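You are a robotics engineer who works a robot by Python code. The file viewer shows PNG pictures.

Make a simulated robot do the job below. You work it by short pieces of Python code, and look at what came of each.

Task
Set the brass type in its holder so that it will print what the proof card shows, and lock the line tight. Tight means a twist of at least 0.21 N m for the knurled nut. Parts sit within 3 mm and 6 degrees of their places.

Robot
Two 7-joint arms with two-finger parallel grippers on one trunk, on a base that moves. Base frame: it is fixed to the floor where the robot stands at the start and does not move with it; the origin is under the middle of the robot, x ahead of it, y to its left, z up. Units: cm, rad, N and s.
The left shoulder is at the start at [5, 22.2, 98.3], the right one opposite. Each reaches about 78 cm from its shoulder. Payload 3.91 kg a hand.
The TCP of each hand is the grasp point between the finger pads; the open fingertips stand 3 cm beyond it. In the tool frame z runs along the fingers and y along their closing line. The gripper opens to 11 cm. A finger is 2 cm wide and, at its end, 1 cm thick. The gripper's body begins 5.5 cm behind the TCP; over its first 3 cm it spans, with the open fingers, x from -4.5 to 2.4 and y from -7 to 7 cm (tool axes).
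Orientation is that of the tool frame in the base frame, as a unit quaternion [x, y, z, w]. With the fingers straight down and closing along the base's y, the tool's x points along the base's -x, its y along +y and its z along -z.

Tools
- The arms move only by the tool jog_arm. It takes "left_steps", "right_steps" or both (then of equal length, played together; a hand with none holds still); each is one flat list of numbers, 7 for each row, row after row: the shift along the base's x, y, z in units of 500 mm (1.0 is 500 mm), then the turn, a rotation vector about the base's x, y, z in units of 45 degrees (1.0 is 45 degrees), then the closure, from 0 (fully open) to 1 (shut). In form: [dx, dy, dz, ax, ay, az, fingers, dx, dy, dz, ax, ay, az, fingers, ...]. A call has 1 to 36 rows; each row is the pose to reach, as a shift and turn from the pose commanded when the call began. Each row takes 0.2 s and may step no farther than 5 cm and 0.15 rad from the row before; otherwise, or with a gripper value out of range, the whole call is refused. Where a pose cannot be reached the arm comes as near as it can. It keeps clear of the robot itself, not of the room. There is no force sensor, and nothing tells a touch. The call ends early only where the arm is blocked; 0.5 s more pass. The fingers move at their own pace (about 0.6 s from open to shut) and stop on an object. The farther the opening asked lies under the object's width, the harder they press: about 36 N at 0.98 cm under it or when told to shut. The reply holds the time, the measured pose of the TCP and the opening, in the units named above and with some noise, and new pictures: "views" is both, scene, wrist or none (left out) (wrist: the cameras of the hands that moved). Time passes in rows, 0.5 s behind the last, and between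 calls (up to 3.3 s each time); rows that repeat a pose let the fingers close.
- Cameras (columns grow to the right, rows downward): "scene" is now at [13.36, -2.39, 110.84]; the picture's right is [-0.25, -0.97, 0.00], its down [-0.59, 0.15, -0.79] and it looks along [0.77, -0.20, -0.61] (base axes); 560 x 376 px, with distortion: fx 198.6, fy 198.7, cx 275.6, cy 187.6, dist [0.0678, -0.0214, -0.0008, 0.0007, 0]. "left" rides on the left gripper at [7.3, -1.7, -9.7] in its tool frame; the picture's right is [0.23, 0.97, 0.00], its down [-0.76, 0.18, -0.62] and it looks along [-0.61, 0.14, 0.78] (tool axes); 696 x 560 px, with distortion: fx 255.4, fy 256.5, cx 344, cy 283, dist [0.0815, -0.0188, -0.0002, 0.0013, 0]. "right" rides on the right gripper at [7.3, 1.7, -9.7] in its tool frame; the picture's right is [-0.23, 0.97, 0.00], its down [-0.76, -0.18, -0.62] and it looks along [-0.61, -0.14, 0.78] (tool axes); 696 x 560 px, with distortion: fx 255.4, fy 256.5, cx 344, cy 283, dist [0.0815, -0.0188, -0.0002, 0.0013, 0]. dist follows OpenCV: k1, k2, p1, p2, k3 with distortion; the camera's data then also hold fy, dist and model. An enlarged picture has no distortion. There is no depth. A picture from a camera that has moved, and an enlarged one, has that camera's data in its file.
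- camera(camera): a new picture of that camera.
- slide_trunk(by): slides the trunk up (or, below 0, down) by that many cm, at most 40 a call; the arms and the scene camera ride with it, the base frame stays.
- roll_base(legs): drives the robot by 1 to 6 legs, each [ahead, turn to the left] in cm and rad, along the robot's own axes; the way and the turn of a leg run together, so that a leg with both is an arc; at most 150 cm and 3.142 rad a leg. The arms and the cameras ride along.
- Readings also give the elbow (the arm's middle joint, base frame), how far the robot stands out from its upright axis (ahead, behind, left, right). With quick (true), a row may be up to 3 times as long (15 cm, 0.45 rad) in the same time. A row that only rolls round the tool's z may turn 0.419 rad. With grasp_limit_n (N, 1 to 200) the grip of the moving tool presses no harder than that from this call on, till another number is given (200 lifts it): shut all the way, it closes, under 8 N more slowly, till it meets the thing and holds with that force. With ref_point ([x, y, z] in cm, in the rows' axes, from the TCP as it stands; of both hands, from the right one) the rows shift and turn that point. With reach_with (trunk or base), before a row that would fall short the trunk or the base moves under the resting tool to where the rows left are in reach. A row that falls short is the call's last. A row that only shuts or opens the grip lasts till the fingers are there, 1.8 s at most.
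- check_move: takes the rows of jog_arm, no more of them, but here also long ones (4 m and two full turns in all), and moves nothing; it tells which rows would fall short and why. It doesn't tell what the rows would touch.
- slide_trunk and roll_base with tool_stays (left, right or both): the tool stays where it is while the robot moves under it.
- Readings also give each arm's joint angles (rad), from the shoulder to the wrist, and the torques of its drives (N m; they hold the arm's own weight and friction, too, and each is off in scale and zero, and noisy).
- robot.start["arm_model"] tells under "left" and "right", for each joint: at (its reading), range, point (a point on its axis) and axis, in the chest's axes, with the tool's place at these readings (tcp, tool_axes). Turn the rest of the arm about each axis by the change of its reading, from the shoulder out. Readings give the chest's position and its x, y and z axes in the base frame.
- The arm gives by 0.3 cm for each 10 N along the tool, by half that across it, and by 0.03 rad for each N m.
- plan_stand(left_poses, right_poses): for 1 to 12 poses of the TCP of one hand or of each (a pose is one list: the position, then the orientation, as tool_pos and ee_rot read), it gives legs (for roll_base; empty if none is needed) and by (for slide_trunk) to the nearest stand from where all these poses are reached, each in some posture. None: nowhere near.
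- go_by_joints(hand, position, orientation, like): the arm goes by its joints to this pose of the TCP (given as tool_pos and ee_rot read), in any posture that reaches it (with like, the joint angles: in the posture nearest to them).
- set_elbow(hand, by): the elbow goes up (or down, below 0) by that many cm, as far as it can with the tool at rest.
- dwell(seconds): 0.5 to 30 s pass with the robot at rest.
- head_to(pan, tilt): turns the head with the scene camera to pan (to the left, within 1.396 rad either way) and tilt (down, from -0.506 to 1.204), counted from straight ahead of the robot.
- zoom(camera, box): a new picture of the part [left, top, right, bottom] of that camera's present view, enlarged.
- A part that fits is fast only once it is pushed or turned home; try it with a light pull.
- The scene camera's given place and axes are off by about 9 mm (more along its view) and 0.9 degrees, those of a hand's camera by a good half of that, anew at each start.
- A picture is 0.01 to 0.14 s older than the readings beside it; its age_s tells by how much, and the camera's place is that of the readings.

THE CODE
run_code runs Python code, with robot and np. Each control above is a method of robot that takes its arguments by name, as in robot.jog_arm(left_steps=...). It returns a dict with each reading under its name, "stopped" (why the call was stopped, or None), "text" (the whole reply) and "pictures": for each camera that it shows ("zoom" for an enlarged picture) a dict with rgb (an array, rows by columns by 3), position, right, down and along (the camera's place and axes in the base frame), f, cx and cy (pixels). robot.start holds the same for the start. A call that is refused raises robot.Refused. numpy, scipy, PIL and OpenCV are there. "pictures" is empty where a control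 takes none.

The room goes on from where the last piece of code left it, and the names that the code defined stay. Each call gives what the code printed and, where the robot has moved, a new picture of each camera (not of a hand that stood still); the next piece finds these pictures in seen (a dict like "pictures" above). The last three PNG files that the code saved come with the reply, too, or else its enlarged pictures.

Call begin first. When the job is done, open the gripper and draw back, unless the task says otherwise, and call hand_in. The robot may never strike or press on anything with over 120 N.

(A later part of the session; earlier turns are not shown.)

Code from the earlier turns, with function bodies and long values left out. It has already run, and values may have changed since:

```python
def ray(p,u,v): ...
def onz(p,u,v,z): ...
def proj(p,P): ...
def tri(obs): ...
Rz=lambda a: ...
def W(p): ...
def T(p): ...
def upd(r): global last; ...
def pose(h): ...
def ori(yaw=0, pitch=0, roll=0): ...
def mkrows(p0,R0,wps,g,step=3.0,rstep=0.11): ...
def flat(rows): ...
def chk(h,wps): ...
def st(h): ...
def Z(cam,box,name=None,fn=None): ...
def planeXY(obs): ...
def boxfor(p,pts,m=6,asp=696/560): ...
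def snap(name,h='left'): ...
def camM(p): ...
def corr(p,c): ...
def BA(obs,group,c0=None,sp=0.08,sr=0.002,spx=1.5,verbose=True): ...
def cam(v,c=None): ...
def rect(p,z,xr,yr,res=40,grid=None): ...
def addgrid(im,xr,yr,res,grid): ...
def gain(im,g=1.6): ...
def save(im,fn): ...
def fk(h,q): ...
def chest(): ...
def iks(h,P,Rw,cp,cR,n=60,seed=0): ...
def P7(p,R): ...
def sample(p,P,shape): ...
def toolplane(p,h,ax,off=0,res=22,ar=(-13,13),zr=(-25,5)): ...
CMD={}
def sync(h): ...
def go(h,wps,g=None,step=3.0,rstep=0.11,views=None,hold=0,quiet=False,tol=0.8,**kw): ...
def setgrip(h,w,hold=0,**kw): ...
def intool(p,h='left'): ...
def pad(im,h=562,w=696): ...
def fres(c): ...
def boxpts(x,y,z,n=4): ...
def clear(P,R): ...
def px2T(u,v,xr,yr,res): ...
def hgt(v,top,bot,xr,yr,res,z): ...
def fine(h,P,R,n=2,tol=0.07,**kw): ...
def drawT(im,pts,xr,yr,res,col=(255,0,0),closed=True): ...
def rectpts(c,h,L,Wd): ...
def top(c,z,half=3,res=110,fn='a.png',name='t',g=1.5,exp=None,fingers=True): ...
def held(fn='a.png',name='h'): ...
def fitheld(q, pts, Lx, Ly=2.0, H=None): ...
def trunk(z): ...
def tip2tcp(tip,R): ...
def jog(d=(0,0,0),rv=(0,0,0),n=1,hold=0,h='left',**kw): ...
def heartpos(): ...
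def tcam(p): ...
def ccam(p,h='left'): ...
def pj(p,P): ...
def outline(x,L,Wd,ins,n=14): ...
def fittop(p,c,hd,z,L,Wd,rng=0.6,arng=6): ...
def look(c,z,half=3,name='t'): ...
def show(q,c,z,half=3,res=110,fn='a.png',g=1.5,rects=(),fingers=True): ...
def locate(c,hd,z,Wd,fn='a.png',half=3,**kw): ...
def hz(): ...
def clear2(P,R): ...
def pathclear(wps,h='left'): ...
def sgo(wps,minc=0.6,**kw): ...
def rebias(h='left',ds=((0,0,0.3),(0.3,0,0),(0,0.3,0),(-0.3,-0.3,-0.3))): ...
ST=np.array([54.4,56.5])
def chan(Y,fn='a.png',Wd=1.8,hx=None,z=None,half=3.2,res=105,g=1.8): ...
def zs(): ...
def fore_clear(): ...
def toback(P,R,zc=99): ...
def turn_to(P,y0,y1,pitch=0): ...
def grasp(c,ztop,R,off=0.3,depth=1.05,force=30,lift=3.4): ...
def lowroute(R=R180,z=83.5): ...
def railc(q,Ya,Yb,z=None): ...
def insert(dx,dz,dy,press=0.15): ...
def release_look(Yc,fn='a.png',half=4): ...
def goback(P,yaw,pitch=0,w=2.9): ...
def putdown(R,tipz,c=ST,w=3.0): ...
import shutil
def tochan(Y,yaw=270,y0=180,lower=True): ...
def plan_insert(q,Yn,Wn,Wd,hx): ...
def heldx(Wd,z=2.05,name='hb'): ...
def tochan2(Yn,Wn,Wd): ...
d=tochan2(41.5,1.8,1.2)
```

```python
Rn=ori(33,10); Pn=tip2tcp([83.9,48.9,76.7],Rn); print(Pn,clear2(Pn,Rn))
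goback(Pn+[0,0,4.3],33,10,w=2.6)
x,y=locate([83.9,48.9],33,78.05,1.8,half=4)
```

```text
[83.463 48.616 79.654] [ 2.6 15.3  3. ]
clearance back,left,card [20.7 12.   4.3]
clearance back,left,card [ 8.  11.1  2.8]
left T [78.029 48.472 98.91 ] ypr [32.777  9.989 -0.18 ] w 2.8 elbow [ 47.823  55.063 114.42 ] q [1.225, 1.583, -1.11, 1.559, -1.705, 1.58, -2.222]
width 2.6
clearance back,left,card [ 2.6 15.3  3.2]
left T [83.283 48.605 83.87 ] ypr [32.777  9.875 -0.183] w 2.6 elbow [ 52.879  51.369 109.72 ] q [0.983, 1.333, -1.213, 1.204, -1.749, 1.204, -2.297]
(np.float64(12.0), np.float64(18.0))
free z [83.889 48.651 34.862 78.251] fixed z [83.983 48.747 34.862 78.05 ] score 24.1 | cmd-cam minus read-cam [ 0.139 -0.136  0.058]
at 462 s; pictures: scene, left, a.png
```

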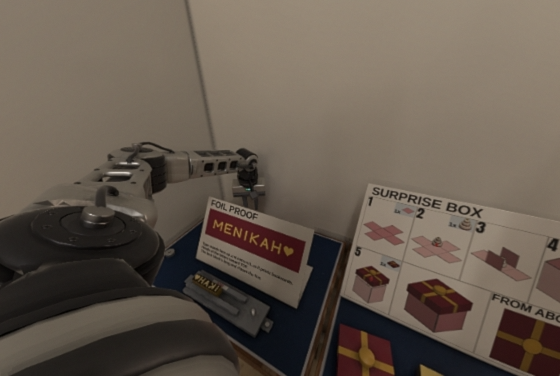

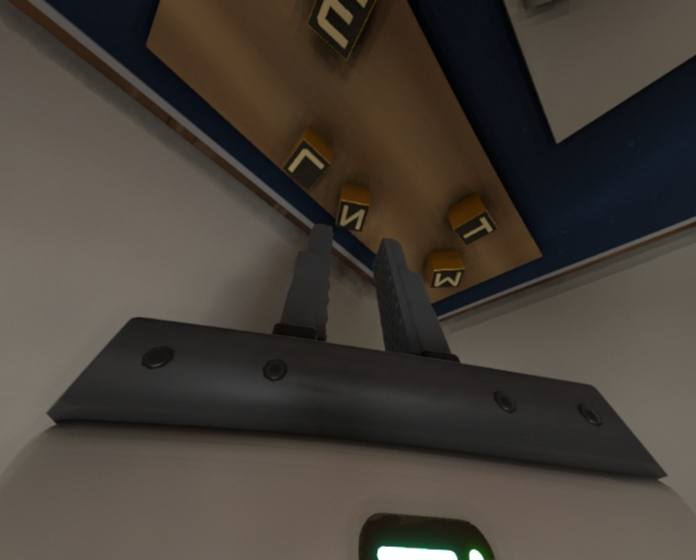

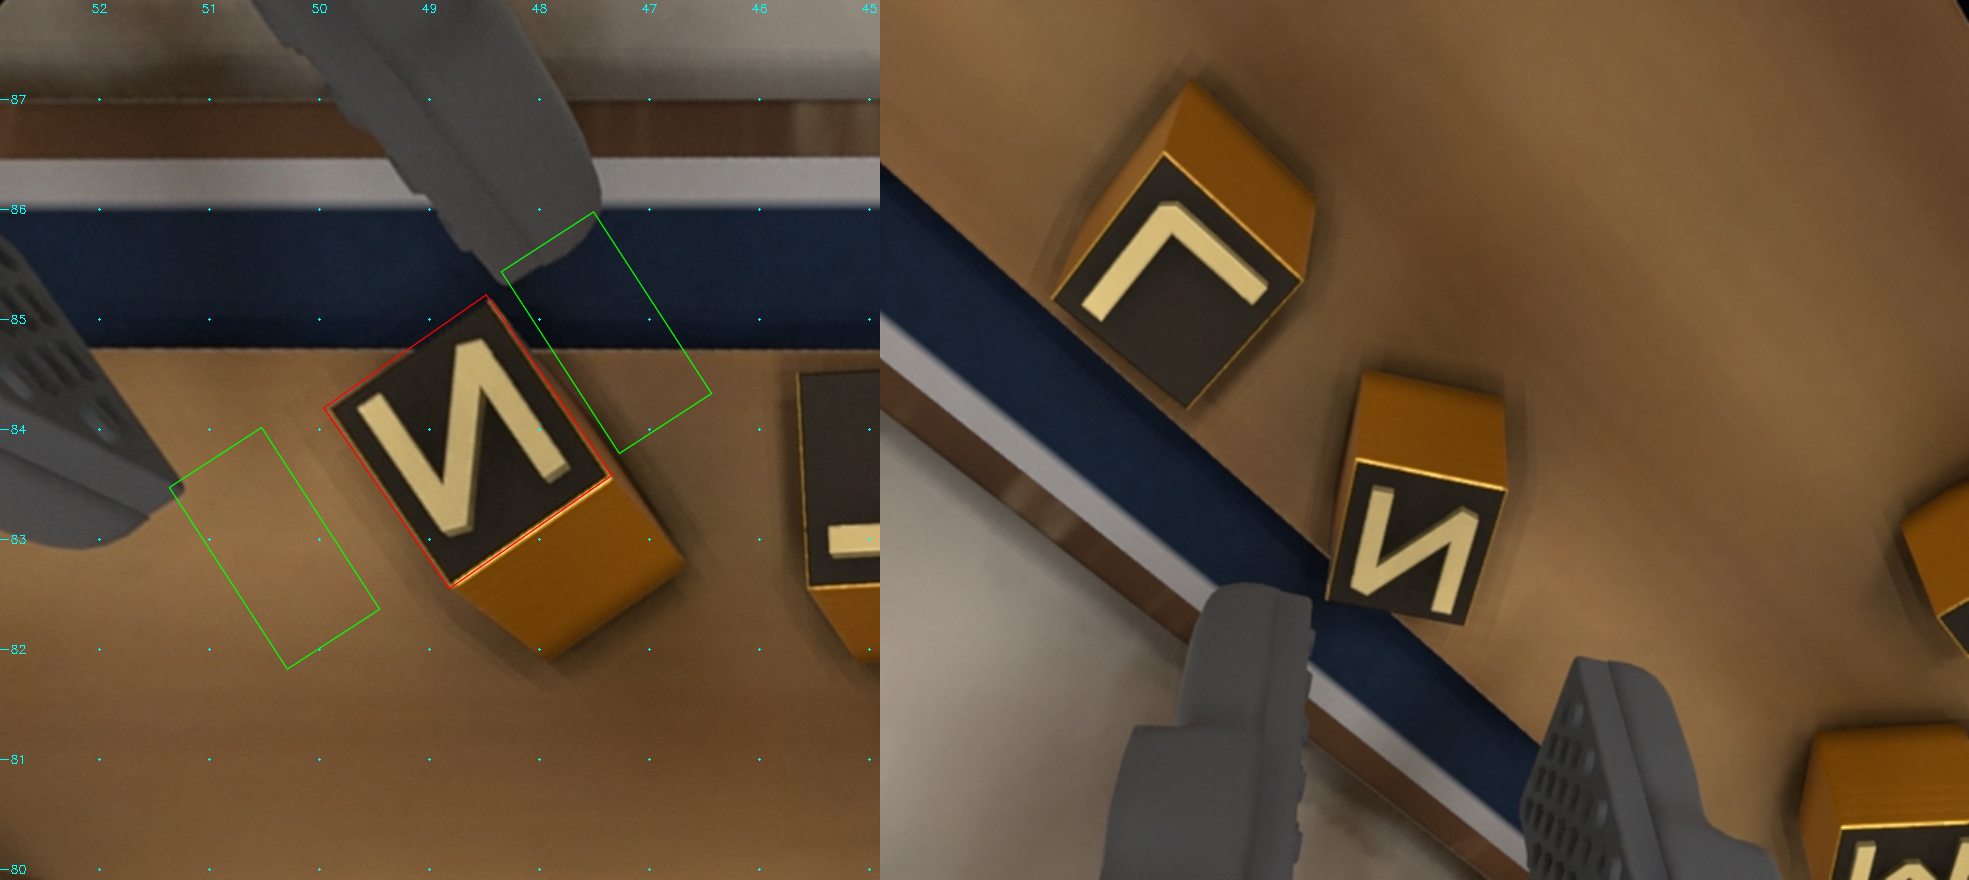

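```python
Pg=grasp([83.95,48.72],78.1,ori(34.8,10),off=0.12,depth=1.35,lift=4.5)
Rr_=ori(180,10)
sgo([([80.5,49,84.3],ori(60,10)),([78.5,50,84.3],ori(110,10))],step=2)
sgo([([77,51,84.2],ori(150,10)),([76.3,53,84],Rr_)],step=2)
sgo([([76,58,83.7],Rr_),([73.5,62.1,83.5],Rr_)],step=2,quiet=True)
sgo([([66,62.1,83.5],Rr_),([59,62.1,83.5],Rr_),([55,56.5,83.5],Rr_)],step=2)
putdown(Rr_,76.75-0.88,w=2.9)
sgo([([ST[0],ST[1],83],ori(270))])
x,y=locate(ST,0,77.1,1.8,fn='c.png')
```

```text
clearance back,left,card [ 2.3 15.3  3.2]
cmd [83.621 48.491 79.704] read [83.729 48.434 79.7  ] w 2.6 tau [9.52, 6.92, 5.63, 0.62, -0.1, -0.17, 0.05]
width 1.71
clearance back,left,card [ 2.3 15.5  3.1]
left T [83.842 48.516 84.14 ] ypr [34.843  9.871 -0.132] w 1.71 elbow [ 53.3    50.908 109.45 ] q [0.991, 1.314, -1.197, 1.187, -1.765, 1.227, -2.267]
clearance back,left,card [ 2.3 15.5  2.1]
left T [78.492 49.723 84.3  ] ypr [110.172  10.092  -0.155] w 1.71 elbow [ 52.332  51.985 110.19 ] q [0.935, 1.372, -1.168, 1.283, -1.77, 1.426, -0.922]
clearance back,left,card [ 1.3 10.8  2. ]
left T [76.27  52.954 83.99 ] ypr [-179.688   10.126    0.003] w 1.71 elbow [ 51.926  52.357 110.46 ] q [0.89, 1.381, -1.143, 1.08, -1.553, 1.475, 0.054]
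clearance back,left,card [2.3 1.7 2.3]
clearance back,left,card [5.1 1.7 1.3]
left T [54.676 56.109 83.37 ] ypr [-179.788   10.158   -0.098] w 1.71 elbow [ 38.539  55.663 123.26 ] q [0.668, 2.046, -1.536, 1.855, -1.318, 0.899, 0.079]
clearance back,left,card [23.6  7.3  2.1]
rebias [ 0.041 -0.134  0.021] [0.091 0.157 0.14 ]
cmd [54.921 56.5   78.824] read [54.969 56.557 79.02 ] w 1.71 tau [1.17, 8.49, 3.52, 0.04, 0.01, -0.07, 0.1]
width 2.93
clearance back,left,card [23.7  2.5  3.3]
left T [54.354 56.604 82.88 ] ypr [-90.017  -0.204   0.104] w 2.93 elbow [ 39.048  54.673 126.43 ] q [0.487, 2.121, -1.546, 1.936, -1.244, 0.538, 1.585]
free z [54.453 56.528 -0.298 77.09 ] fixed z [54.452 56.533 -0.298 77.1  ] score 22.6 | cmd-cam minus read-cam [ 0.039 -0.038 -0.088]
at 486 s; pictures: scene, left, a.png, b.png, c.png
```

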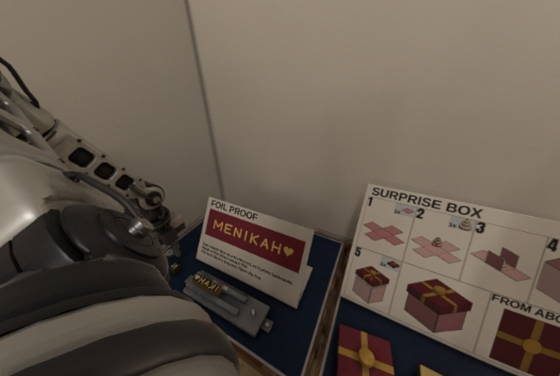

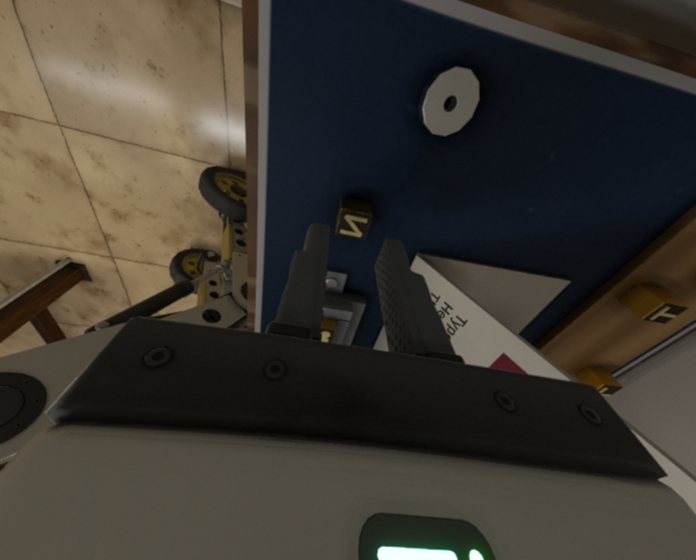

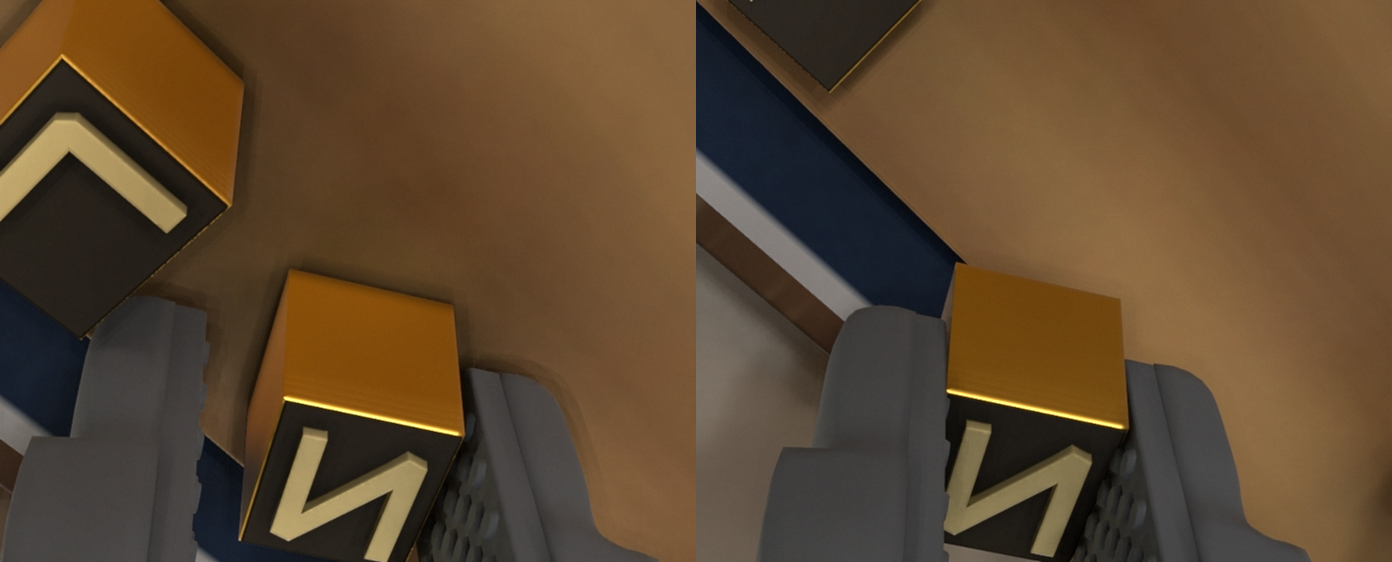

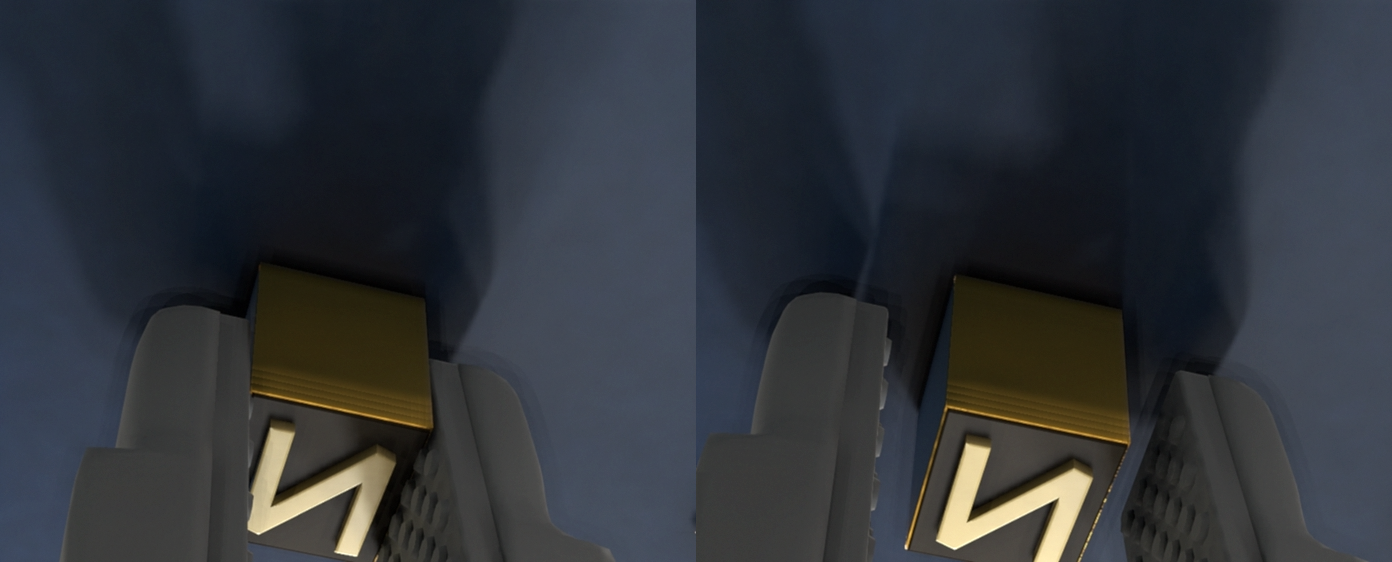

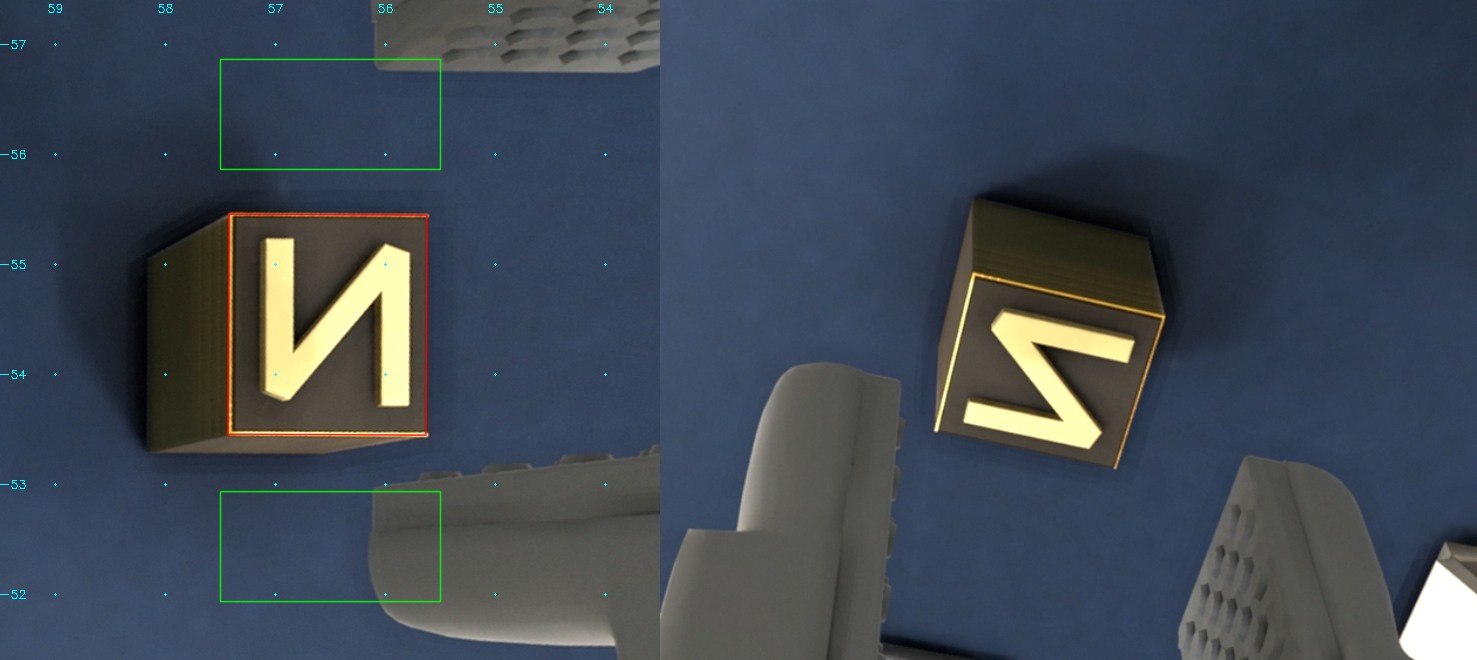

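```python
Pg=grasp([54.45,56.53],77.08,ori(269.7),off=0.33,depth=1.0,lift=4.8); shutil.copy('a.png','c.png')
HX=heldx(1.8)
d=tochan2(40.0,1.2,1.8)
```

```text
clearance back,left,card [30.2  3.5  4.2]
cmd [54.448 56.2   79.08 ] read [54.546 56.237 79.13 ] w 2.93 tau [0.98, 9.97, 3.22, -0.34, -0.07, -0.16, 0.12]
width 1.94
clearance back,left,card [30.2  3.8  3.2]
left T [54.574 56.233 83.84 ] ypr [-90.529  -0.      0.   ] w 1.94 elbow [ 38.606  54.55  126.7  ] q [0.492, 2.149, -1.531, 1.958, -1.239, 0.559, 1.578]
near edge x 1.16 cands [np.float64(0.55), np.float64(1.13)]
clearance back,left,card [30.2  3.8  5.4]
left T [54.431 44.142 84.1  ] ypr [-90.171  -0.256   0.002] w 1.94 elbow [ 41.903  53.669 127.22 ] q [0.3, 2.11, -1.244, 2.311, -1.752, 0.586, 2.36]
left T [54.379 44.128 84.07 ] ypr [-90.171  -0.154  -0.05 ] w 1.94 elbow [ 33.521  57.605 118.16 ] q [1.211, 2.087, -1.834, 2.307, -1.852, 1.031, 2.222]
clearance back,left,card [30.3 16.   4.6]
left T [54.324 37.65  81.96 ] ypr [-90.171  -0.154  -0.05 ] w 1.94 elbow [ 39.797  57.182 116.16 ] q [1.194, 1.878, -1.878, 2.396, -2.025, 1.051, 2.571]
sort bottom centre [54.385 37.9   77.82 ] X range 53.39 55.39 Y range 37.0 38.8
rails far,near 56.55 52.16 centre 54.355 width 4.39
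neighbour [54.404 39.853  0.691 78.519] 26.5 held top [54.385 37.9   79.95 ] dx,dz,dy [-0.01 -1.35  0.45]
at 496 s; pictures: scene, left, c.png, a.png
```

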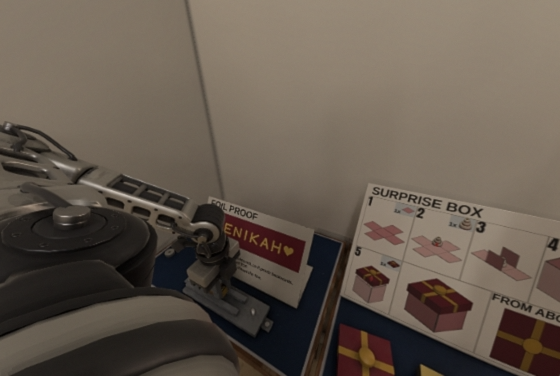

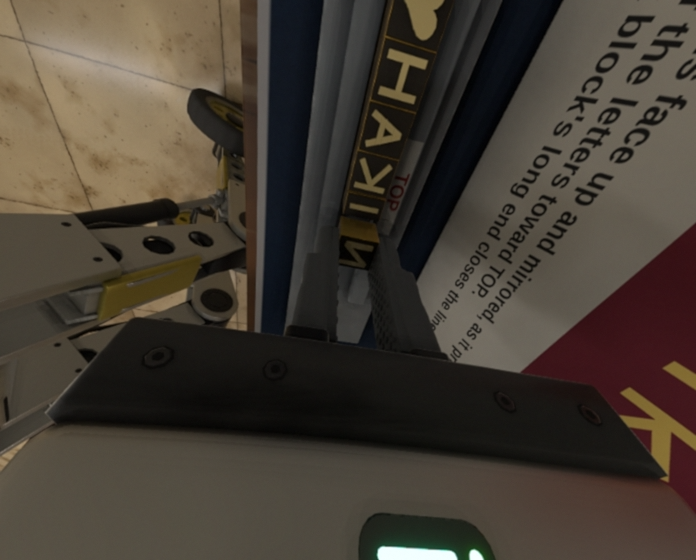

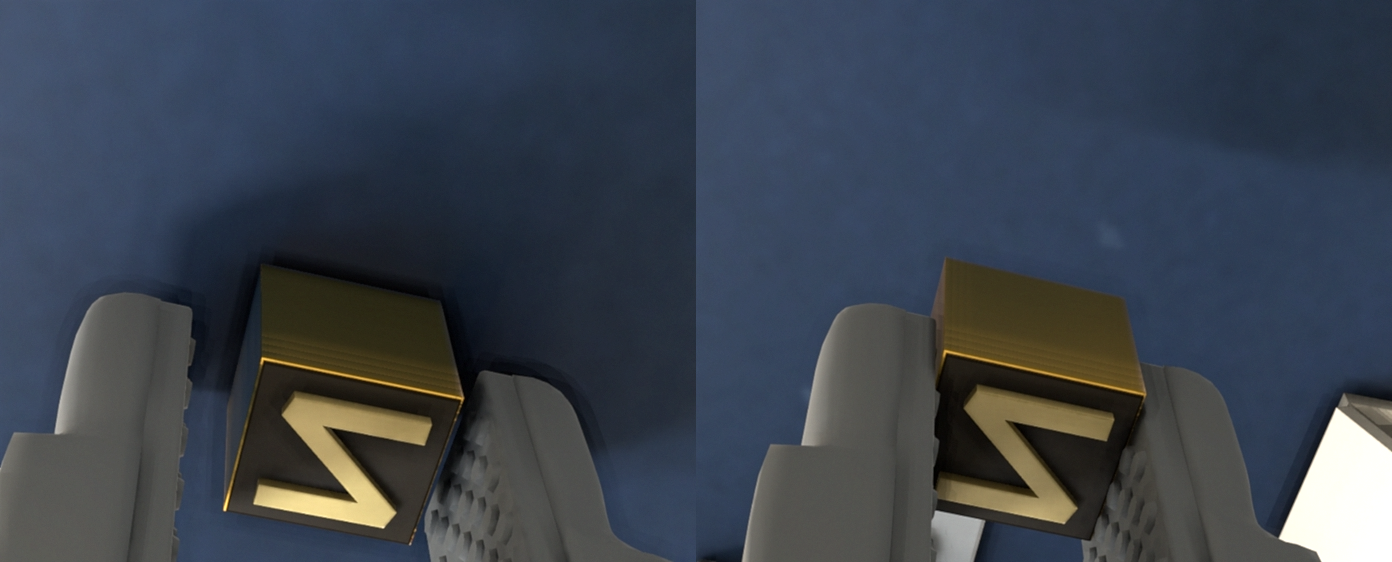

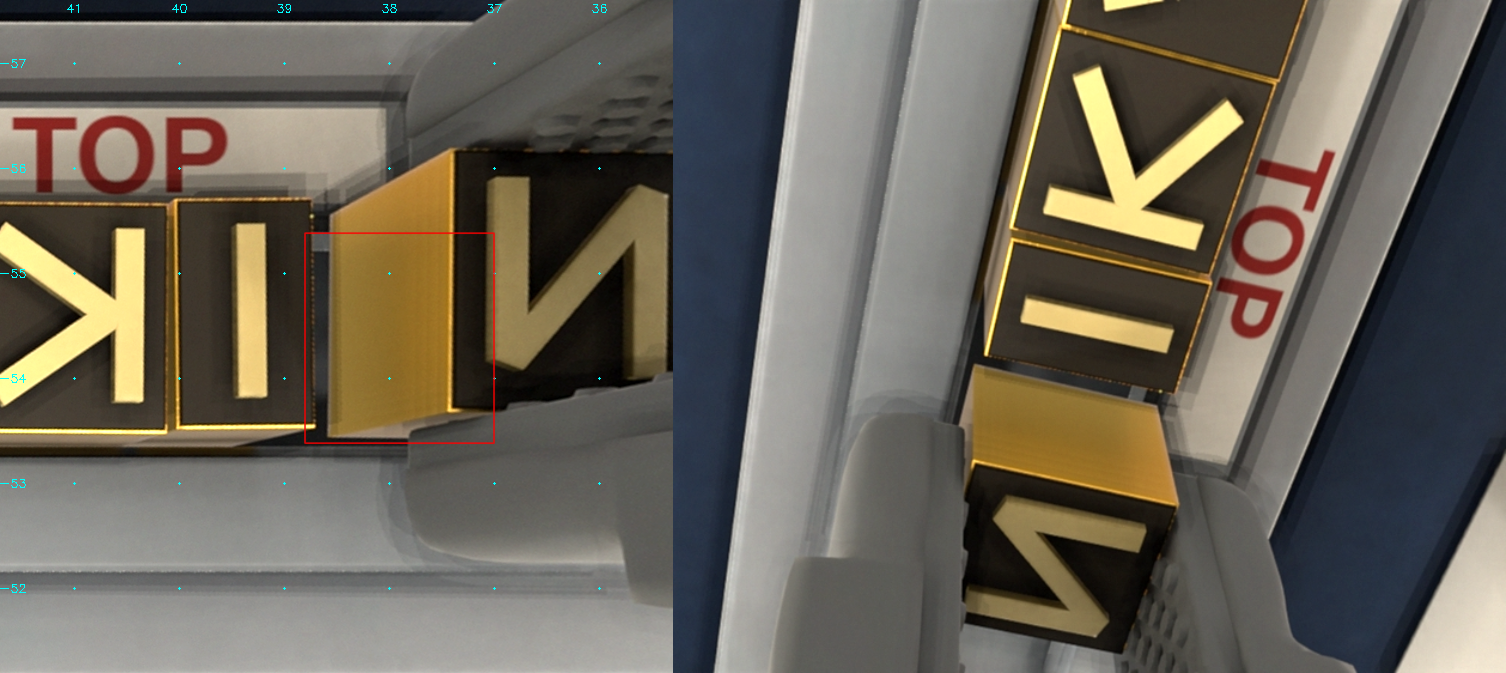

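```python
insert(d[0],-1.55,0.47,press=0.15)
q=release_look(41)
```

```text
cmd [54.414 37.64  81.225] read [54.487 37.546 81.36 ] w 1.94 tau [2.07, 3.06, 4.31, 2.71, -0.05, -0.07, 0.1]
cmd [54.414 37.64  80.45 ] read [54.368 37.522 80.37 ] w 1.94 tau [2.42, 2.86, 4.54, 2.16, -0.24, -0.23, 0.08]
cmd [54.414 37.91  80.45 ] read [54.412 37.751 80.49 ] w 1.94 tau [2.9, 3.38, 4.92, 2.1, -0.17, -0.1, 0.03]
cmd [54.414 38.26  80.45 ] read [54.4   38.175 80.66 ] w 1.94 tau [2.48, 4.2, 5.43, 0.72, -0.58, 0.21, 0.01]
width 2.81
left T [54.339 38.736 83.41 ] ypr [-90.119  -0.052  -0.102] w 2.81 elbow [ 37.433  57.221 116.62 ] q [1.204, 1.946, -1.817, 2.409, -1.943, 1.086, 2.485]
at 502 s; pictures: scene, left, b.png, a.png
```

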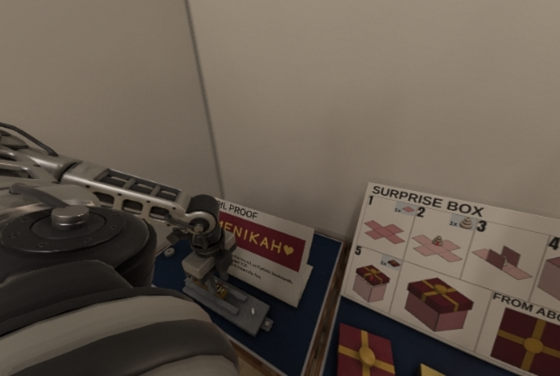

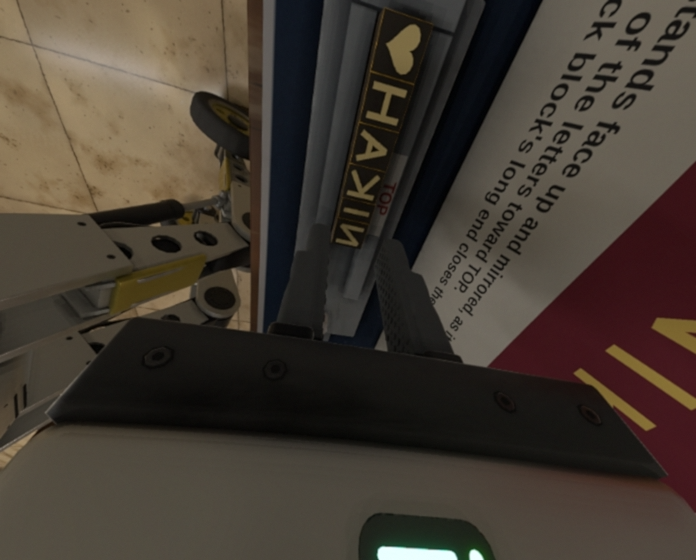

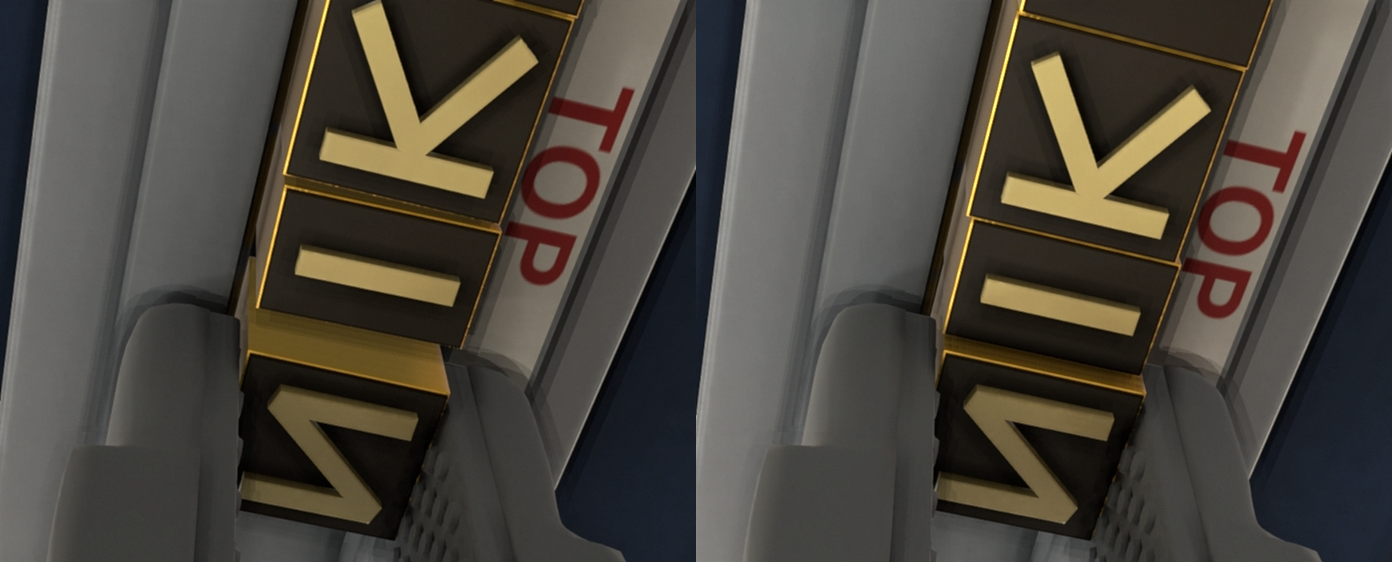

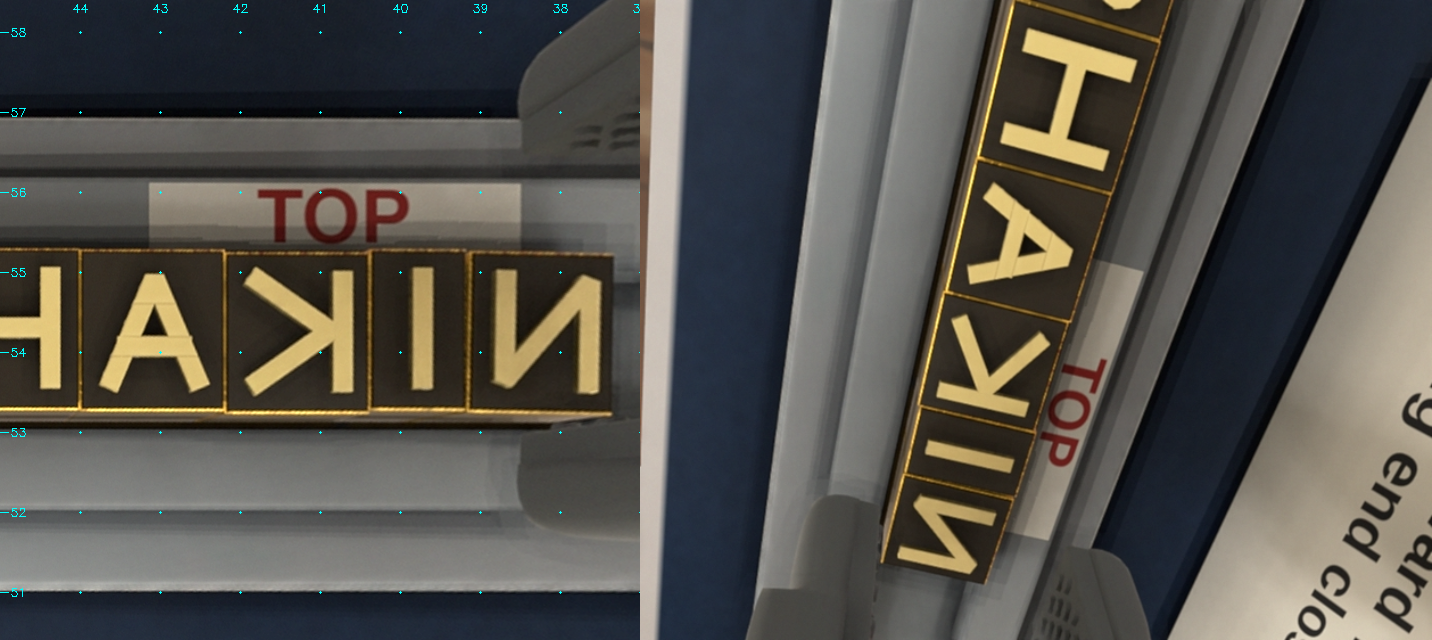

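```python
goback([78.5,42.3,84],102,w=3.0)
x,y=locate([78.5,42.3],12,78.05,1.8)
```

```text
clearance back,left,card [20.7 12.   4.3]
clearance back,left,card [ 5.8 11.9  2.9]
left T [78.073 42.301 98.83 ] ypr [101.741  -0.034   0.158] w 2.81 elbow [ 51.758  52.742 113.49 ] q [1.311, 1.431, -1.145, 1.513, -1.613, 1.737, -0.916]
width 2.98
clearance back,left,card [ 5.8 22.2  1.7]
left T [78.452 42.341 83.93 ] ypr [101.741  -0.062  -0.096] w 2.98 elbow [ 52.474  51.841 110.36 ] q [1.023, 1.37, -1.281, 1.426, -1.641, 1.307, -0.939]
(np.float64(11.9), np.float64(17.6))
free z [78.507 42.206 12.589 78.37 ] fixed z [78.43  42.34  12.589 78.05 ] score 30.0 | cmd-cam minus read-cam [-0.002  0.022  0.11 ]
at 513 s; pictures: scene, left, a.png
```

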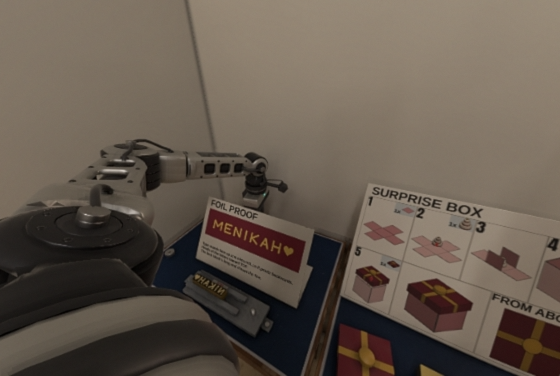

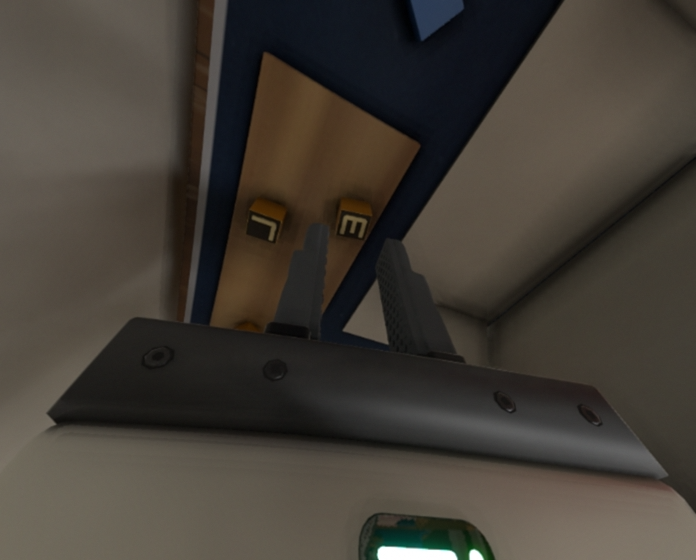

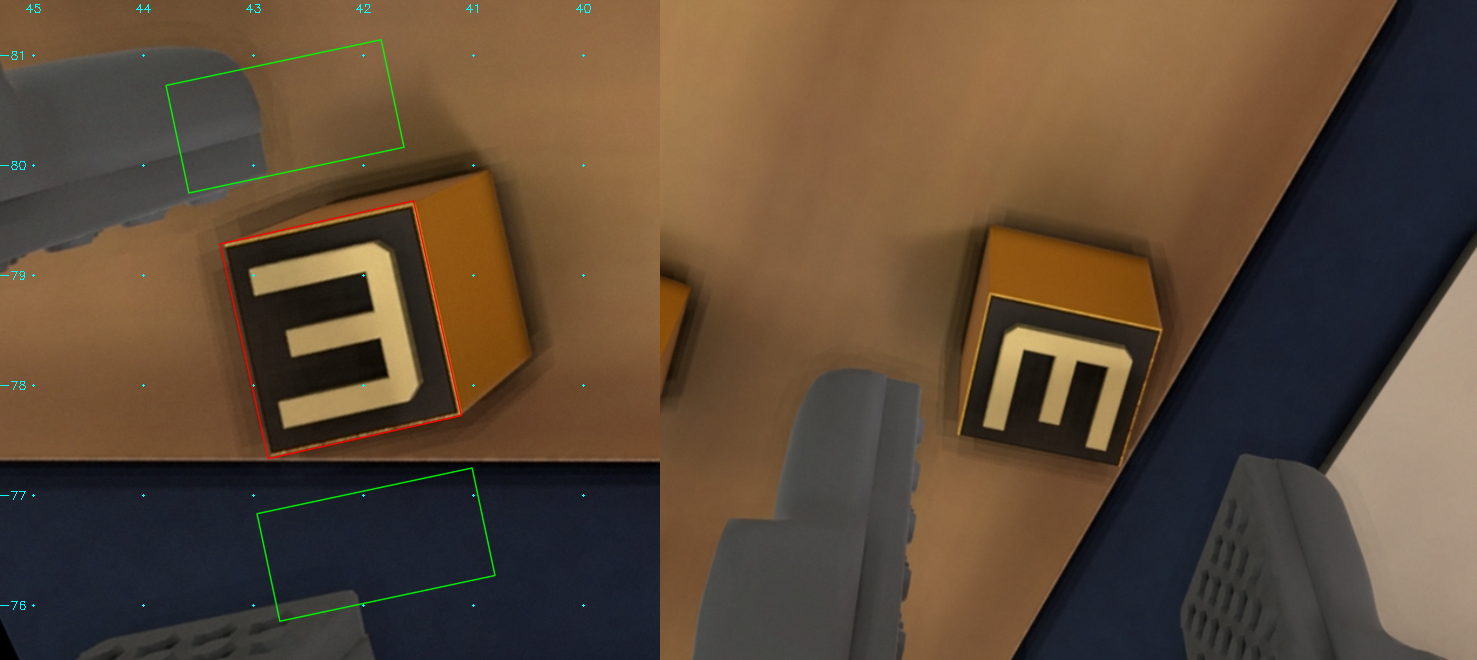

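```python
Pg=grasp([78.45,42.3],78.15,ori(102.6),off=0,depth=1.4,lift=4.2)
sgo([([78.6,43,84],ori(140)),([78.2,45,83.8],ori(180))],step=2)
lowroute()
sgo([([54.4,56.5,83],ori(90))])
putdown(ori(90),76.75-0.92)
sgo([([ST[0],ST[1],83],ori(180)),([ST[0],ST[1],83],ori(270))])
x,y=locate(ST,0,77.1,1.8,fn='c.png')
```

```text
clearance back,left,card [ 5.8 22.2  1.7]
cmd [78.45 42.3  79.75] read [78.474 42.345 79.77 ] w 2.98 tau [8.52, 5.64, 6.04, 0.58, -0.01, -0.17, 0.08]
width 1.89
clearance back,left,card [ 5.9 22.2  1.7]
left T [78.576 42.357 84.05 ] ypr [102.409  -0.125  -0.192] w 1.89 elbow [ 52.372  52.236 110.36 ] q [1.012, 1.37, -1.262, 1.426, -1.644, 1.316, -0.929]
clearance back,left,card [ 1.8 18.8  1.6]
left T [78.271 44.99  83.88 ] ypr [179.873  -0.      0.   ] w 1.89 elbow [ 51.393  52.428 110.62 ] q [0.955, 1.403, -1.218, 1.382, -1.618, 1.3, 0.342]
clearance back,left,card [2.7 1.7 2.3]
clearance back,left,card [5.9 1.7 1.3]
left T [54.726 56.194 83.37 ] ypr [179.728  -0.036   0.109] w 1.89 elbow [ 37.663  55.101 125.76 ] q [0.581, 2.131, -1.571, 1.946, -1.295, 0.607, 0.042]
(np.float64(18.4), np.float64(14.3))
clearance back,left,card [25.7  7.2  5.1]
left T [54.459 56.545 82.97 ] ypr [89.983  0.05  -0.154] w 1.89 elbow [ 35.597  56.023 124.   ] q [0.766, 2.133, -1.676, 1.936, -1.386, 0.688, -1.503]
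clearance back,left,card [30.3  7.9  3.7]
rebias [0.031 0.12  0.035] [-0.078 -0.089  0.022]
cmd [54.4  56.5  78.83] read [54.368 56.33  79.08 ] w 1.89 tau [0.41, 7.57, 3.51, -0.93, 0.07, -0.2, 0.02]
width 2.99
clearance back,left,card [25.8  2.8  5. ]
left T [54.279 56.537 82.81 ] ypr [-90.017  -0.152   0.206] w 2.99 elbow [ 40.827  53.79  127.56 ] q [0.342, 2.126, -1.484, 1.939, -1.138, 0.459, 1.522]
free z [54.428 56.605 -0.069 77.209] fixed z [54.444 56.555 -0.069 77.1  ] score 22.5 | cmd-cam minus read-cam [0.091 0.111 0.102]
at 542 s; pictures: scene, left, a.png, b.png, c.png
```

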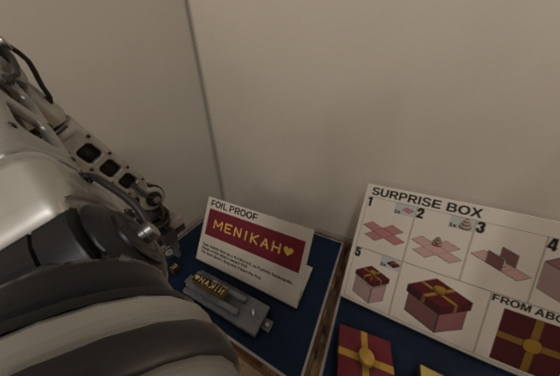

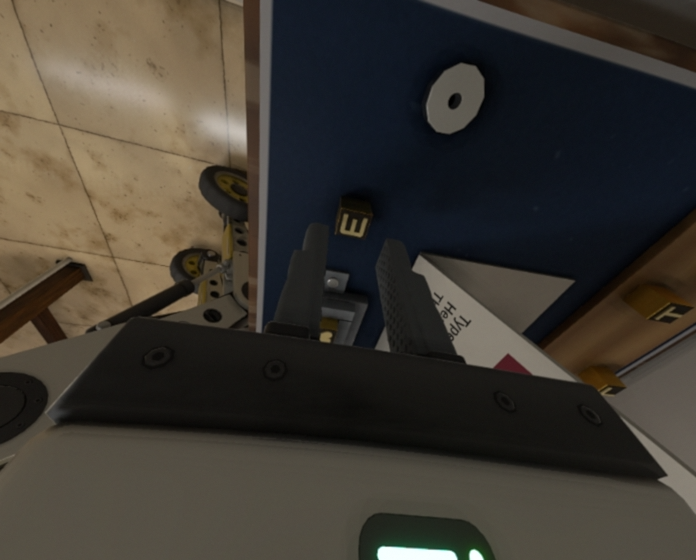

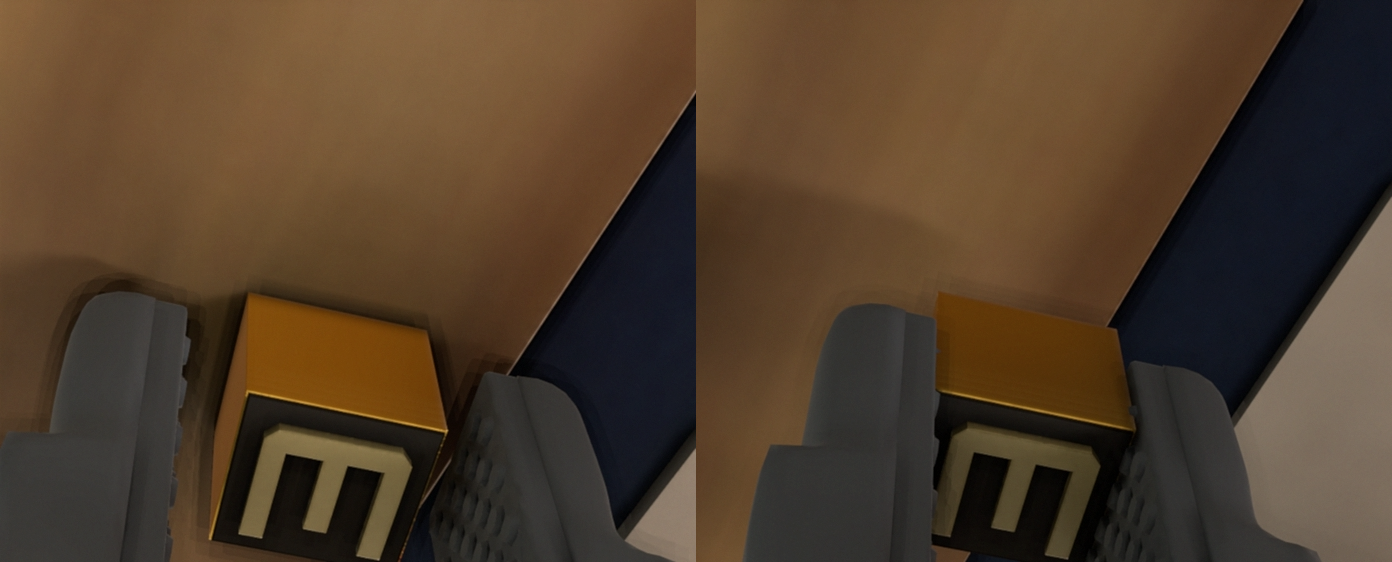

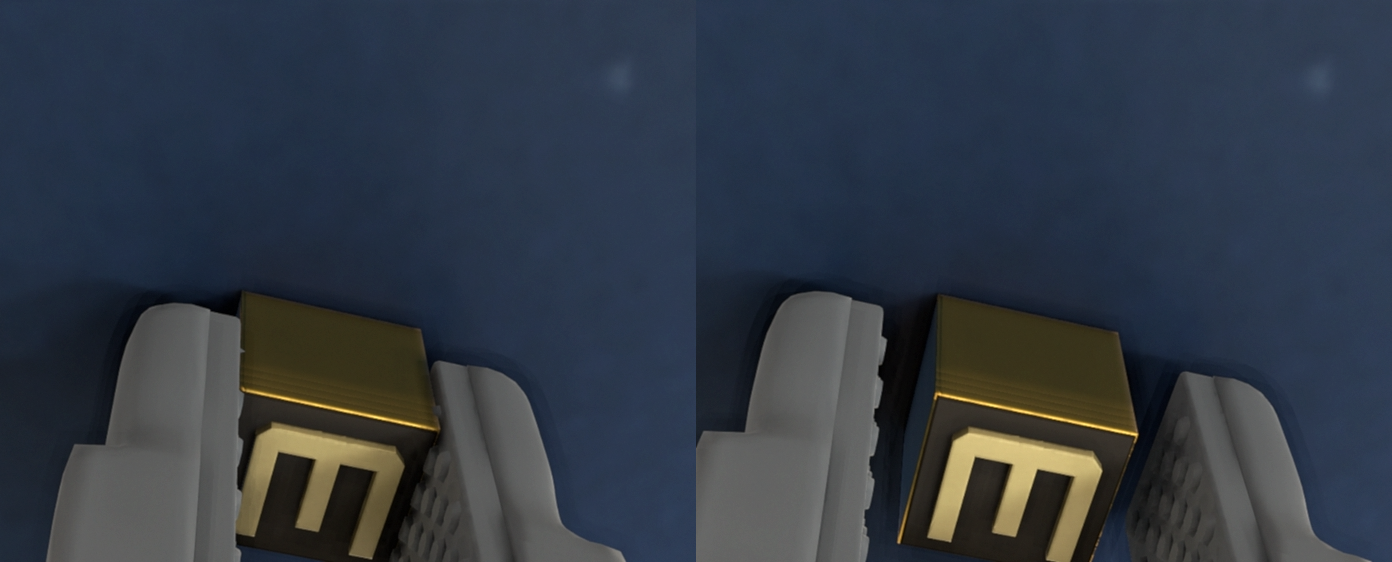

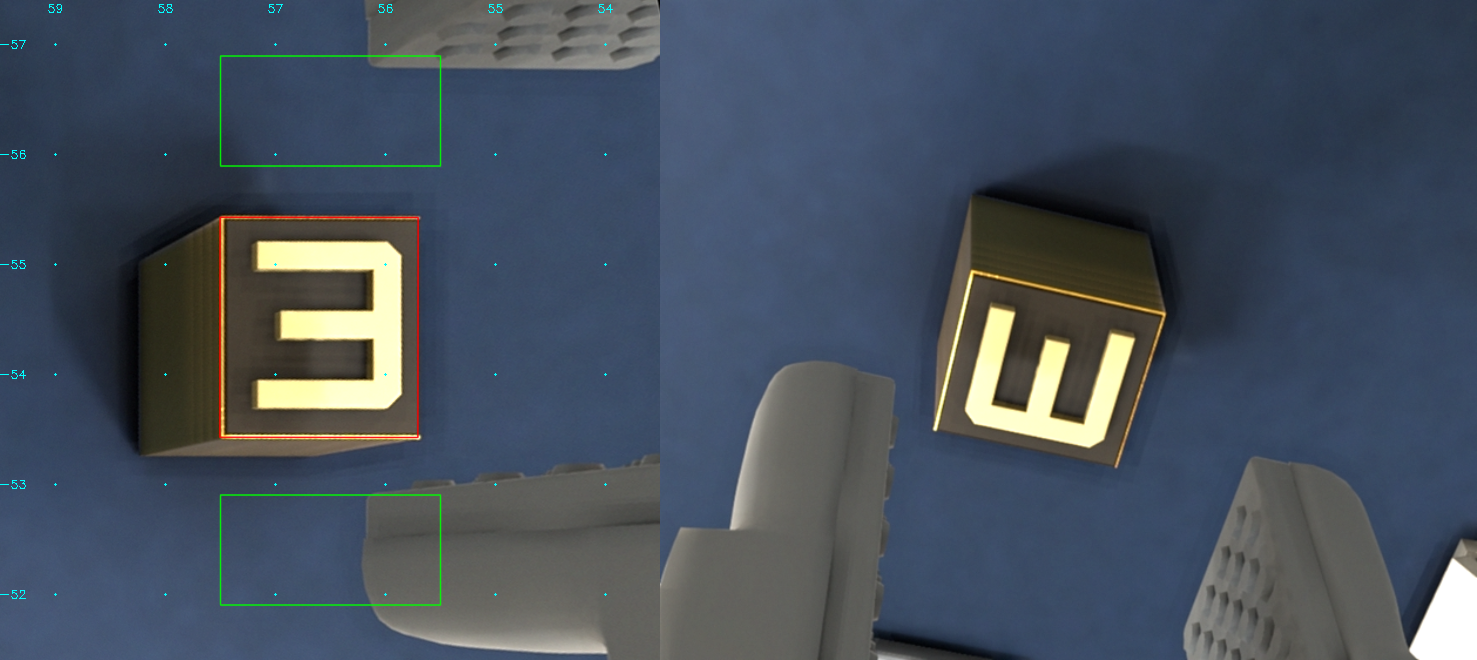

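```python
Pg=grasp([54.43,56.59],77.18,ori(269.9),off=0.33,depth=1.0,lift=4.8); shutil.copy('a.png','c.png')
HX=heldx(1.8)
trunk(118); rebias()
def plan_insert(q,Yn,Wn,Wd,hx):
    xn,yn,f=fittop(q,[54.4,Yn],0,78.35,2.0,Wn)
    z=xn[3]-0.15; o=T(q['position']); k=(o[2]-z)/(o[2]-xn[3]); xy=o[:2]+(xn[:2]-o[:2])*k
    xc=railc(q,xy[1]-Wn/2-0.6,xy[1]+0.3,z=z-1.2)
    P,R=CMD['left']; tc=T(P+R.apply(hx[:3]))
    dx=xc+0.02-tc[0]; dz=z+0.05-tc[2]; dy=xy[1]-Wn/2-(tc[1]+Wd/2)
    print('neighbour',xn,round(f,1),'held top',tc,'dx,dz,dy',np.round([dx,dz,dy],2)); return dx,dz,dy
d=tochan2(38.35,1.8,1.8)
```

```text
clearance back,left,card [30.3  3.5  4.3]
cmd [54.429 56.26  79.18 ] read [54.426 56.113 79.2  ] w 2.99 tau [1.37, 10.22, 3.09, -0.93, -0.06, -0.16, 0.1]
width 1.9
clearance back,left,card [30.3  3.7  3.3]
left T [54.691 56.157 84.   ] ypr [-90.273   0.001   0.256] w 1.9 elbow [ 39.805  53.801 128.04 ] q [0.358, 2.155, -1.468, 1.958, -1.136, 0.487, 1.524]
near edge x 1.36 cands [np.float64(1.33)]
rebias [ 0.14  -0.01   0.075] [-0.026 -0.051 -0.   ]
clearance back,left,card [30.1  3.8  5.4]
left T [54.497 43.795 83.9  ] ypr [-90.273   0.05   -0.154] w 1.9 elbow [ 45.161  54.032 128.1  ] q [0.131, 1.986, -1.176, 2.238, -1.915, 0.525, 2.517]
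left T [54.48  43.819 83.87 ] ypr [-90.273  -0.001  -0.256] w 1.9 elbow [ 34.497  57.708 118.26 ] q [1.464, 2.025, -2.147, 2.224, -1.977, 1.023, 2.244]
clearance back,left,card [30.3 16.   4.6]
left T [54.604 35.308 81.94 ] ypr [-90.273   0.204  -0.104] w 1.9 elbow [ 43.557  56.514 117.5  ] q [1.456, 1.707, -2.267, 2.316, -2.173, 0.995, 2.73]
sort bottom centre [54.385 35.95  77.82 ] X range 53.39 55.39 Y range 35.05 36.85
rails far,near 56.51 52.0 centre 54.255 width 4.51
neighbour [54.214 38.597 -0.825 78.563] 26.9 held top [54.385 35.95  79.95 ] dx,dz,dy [-0.11 -1.49  0.8 ]
at 557 s; pictures: scene, right, left, c.png, a.png
```

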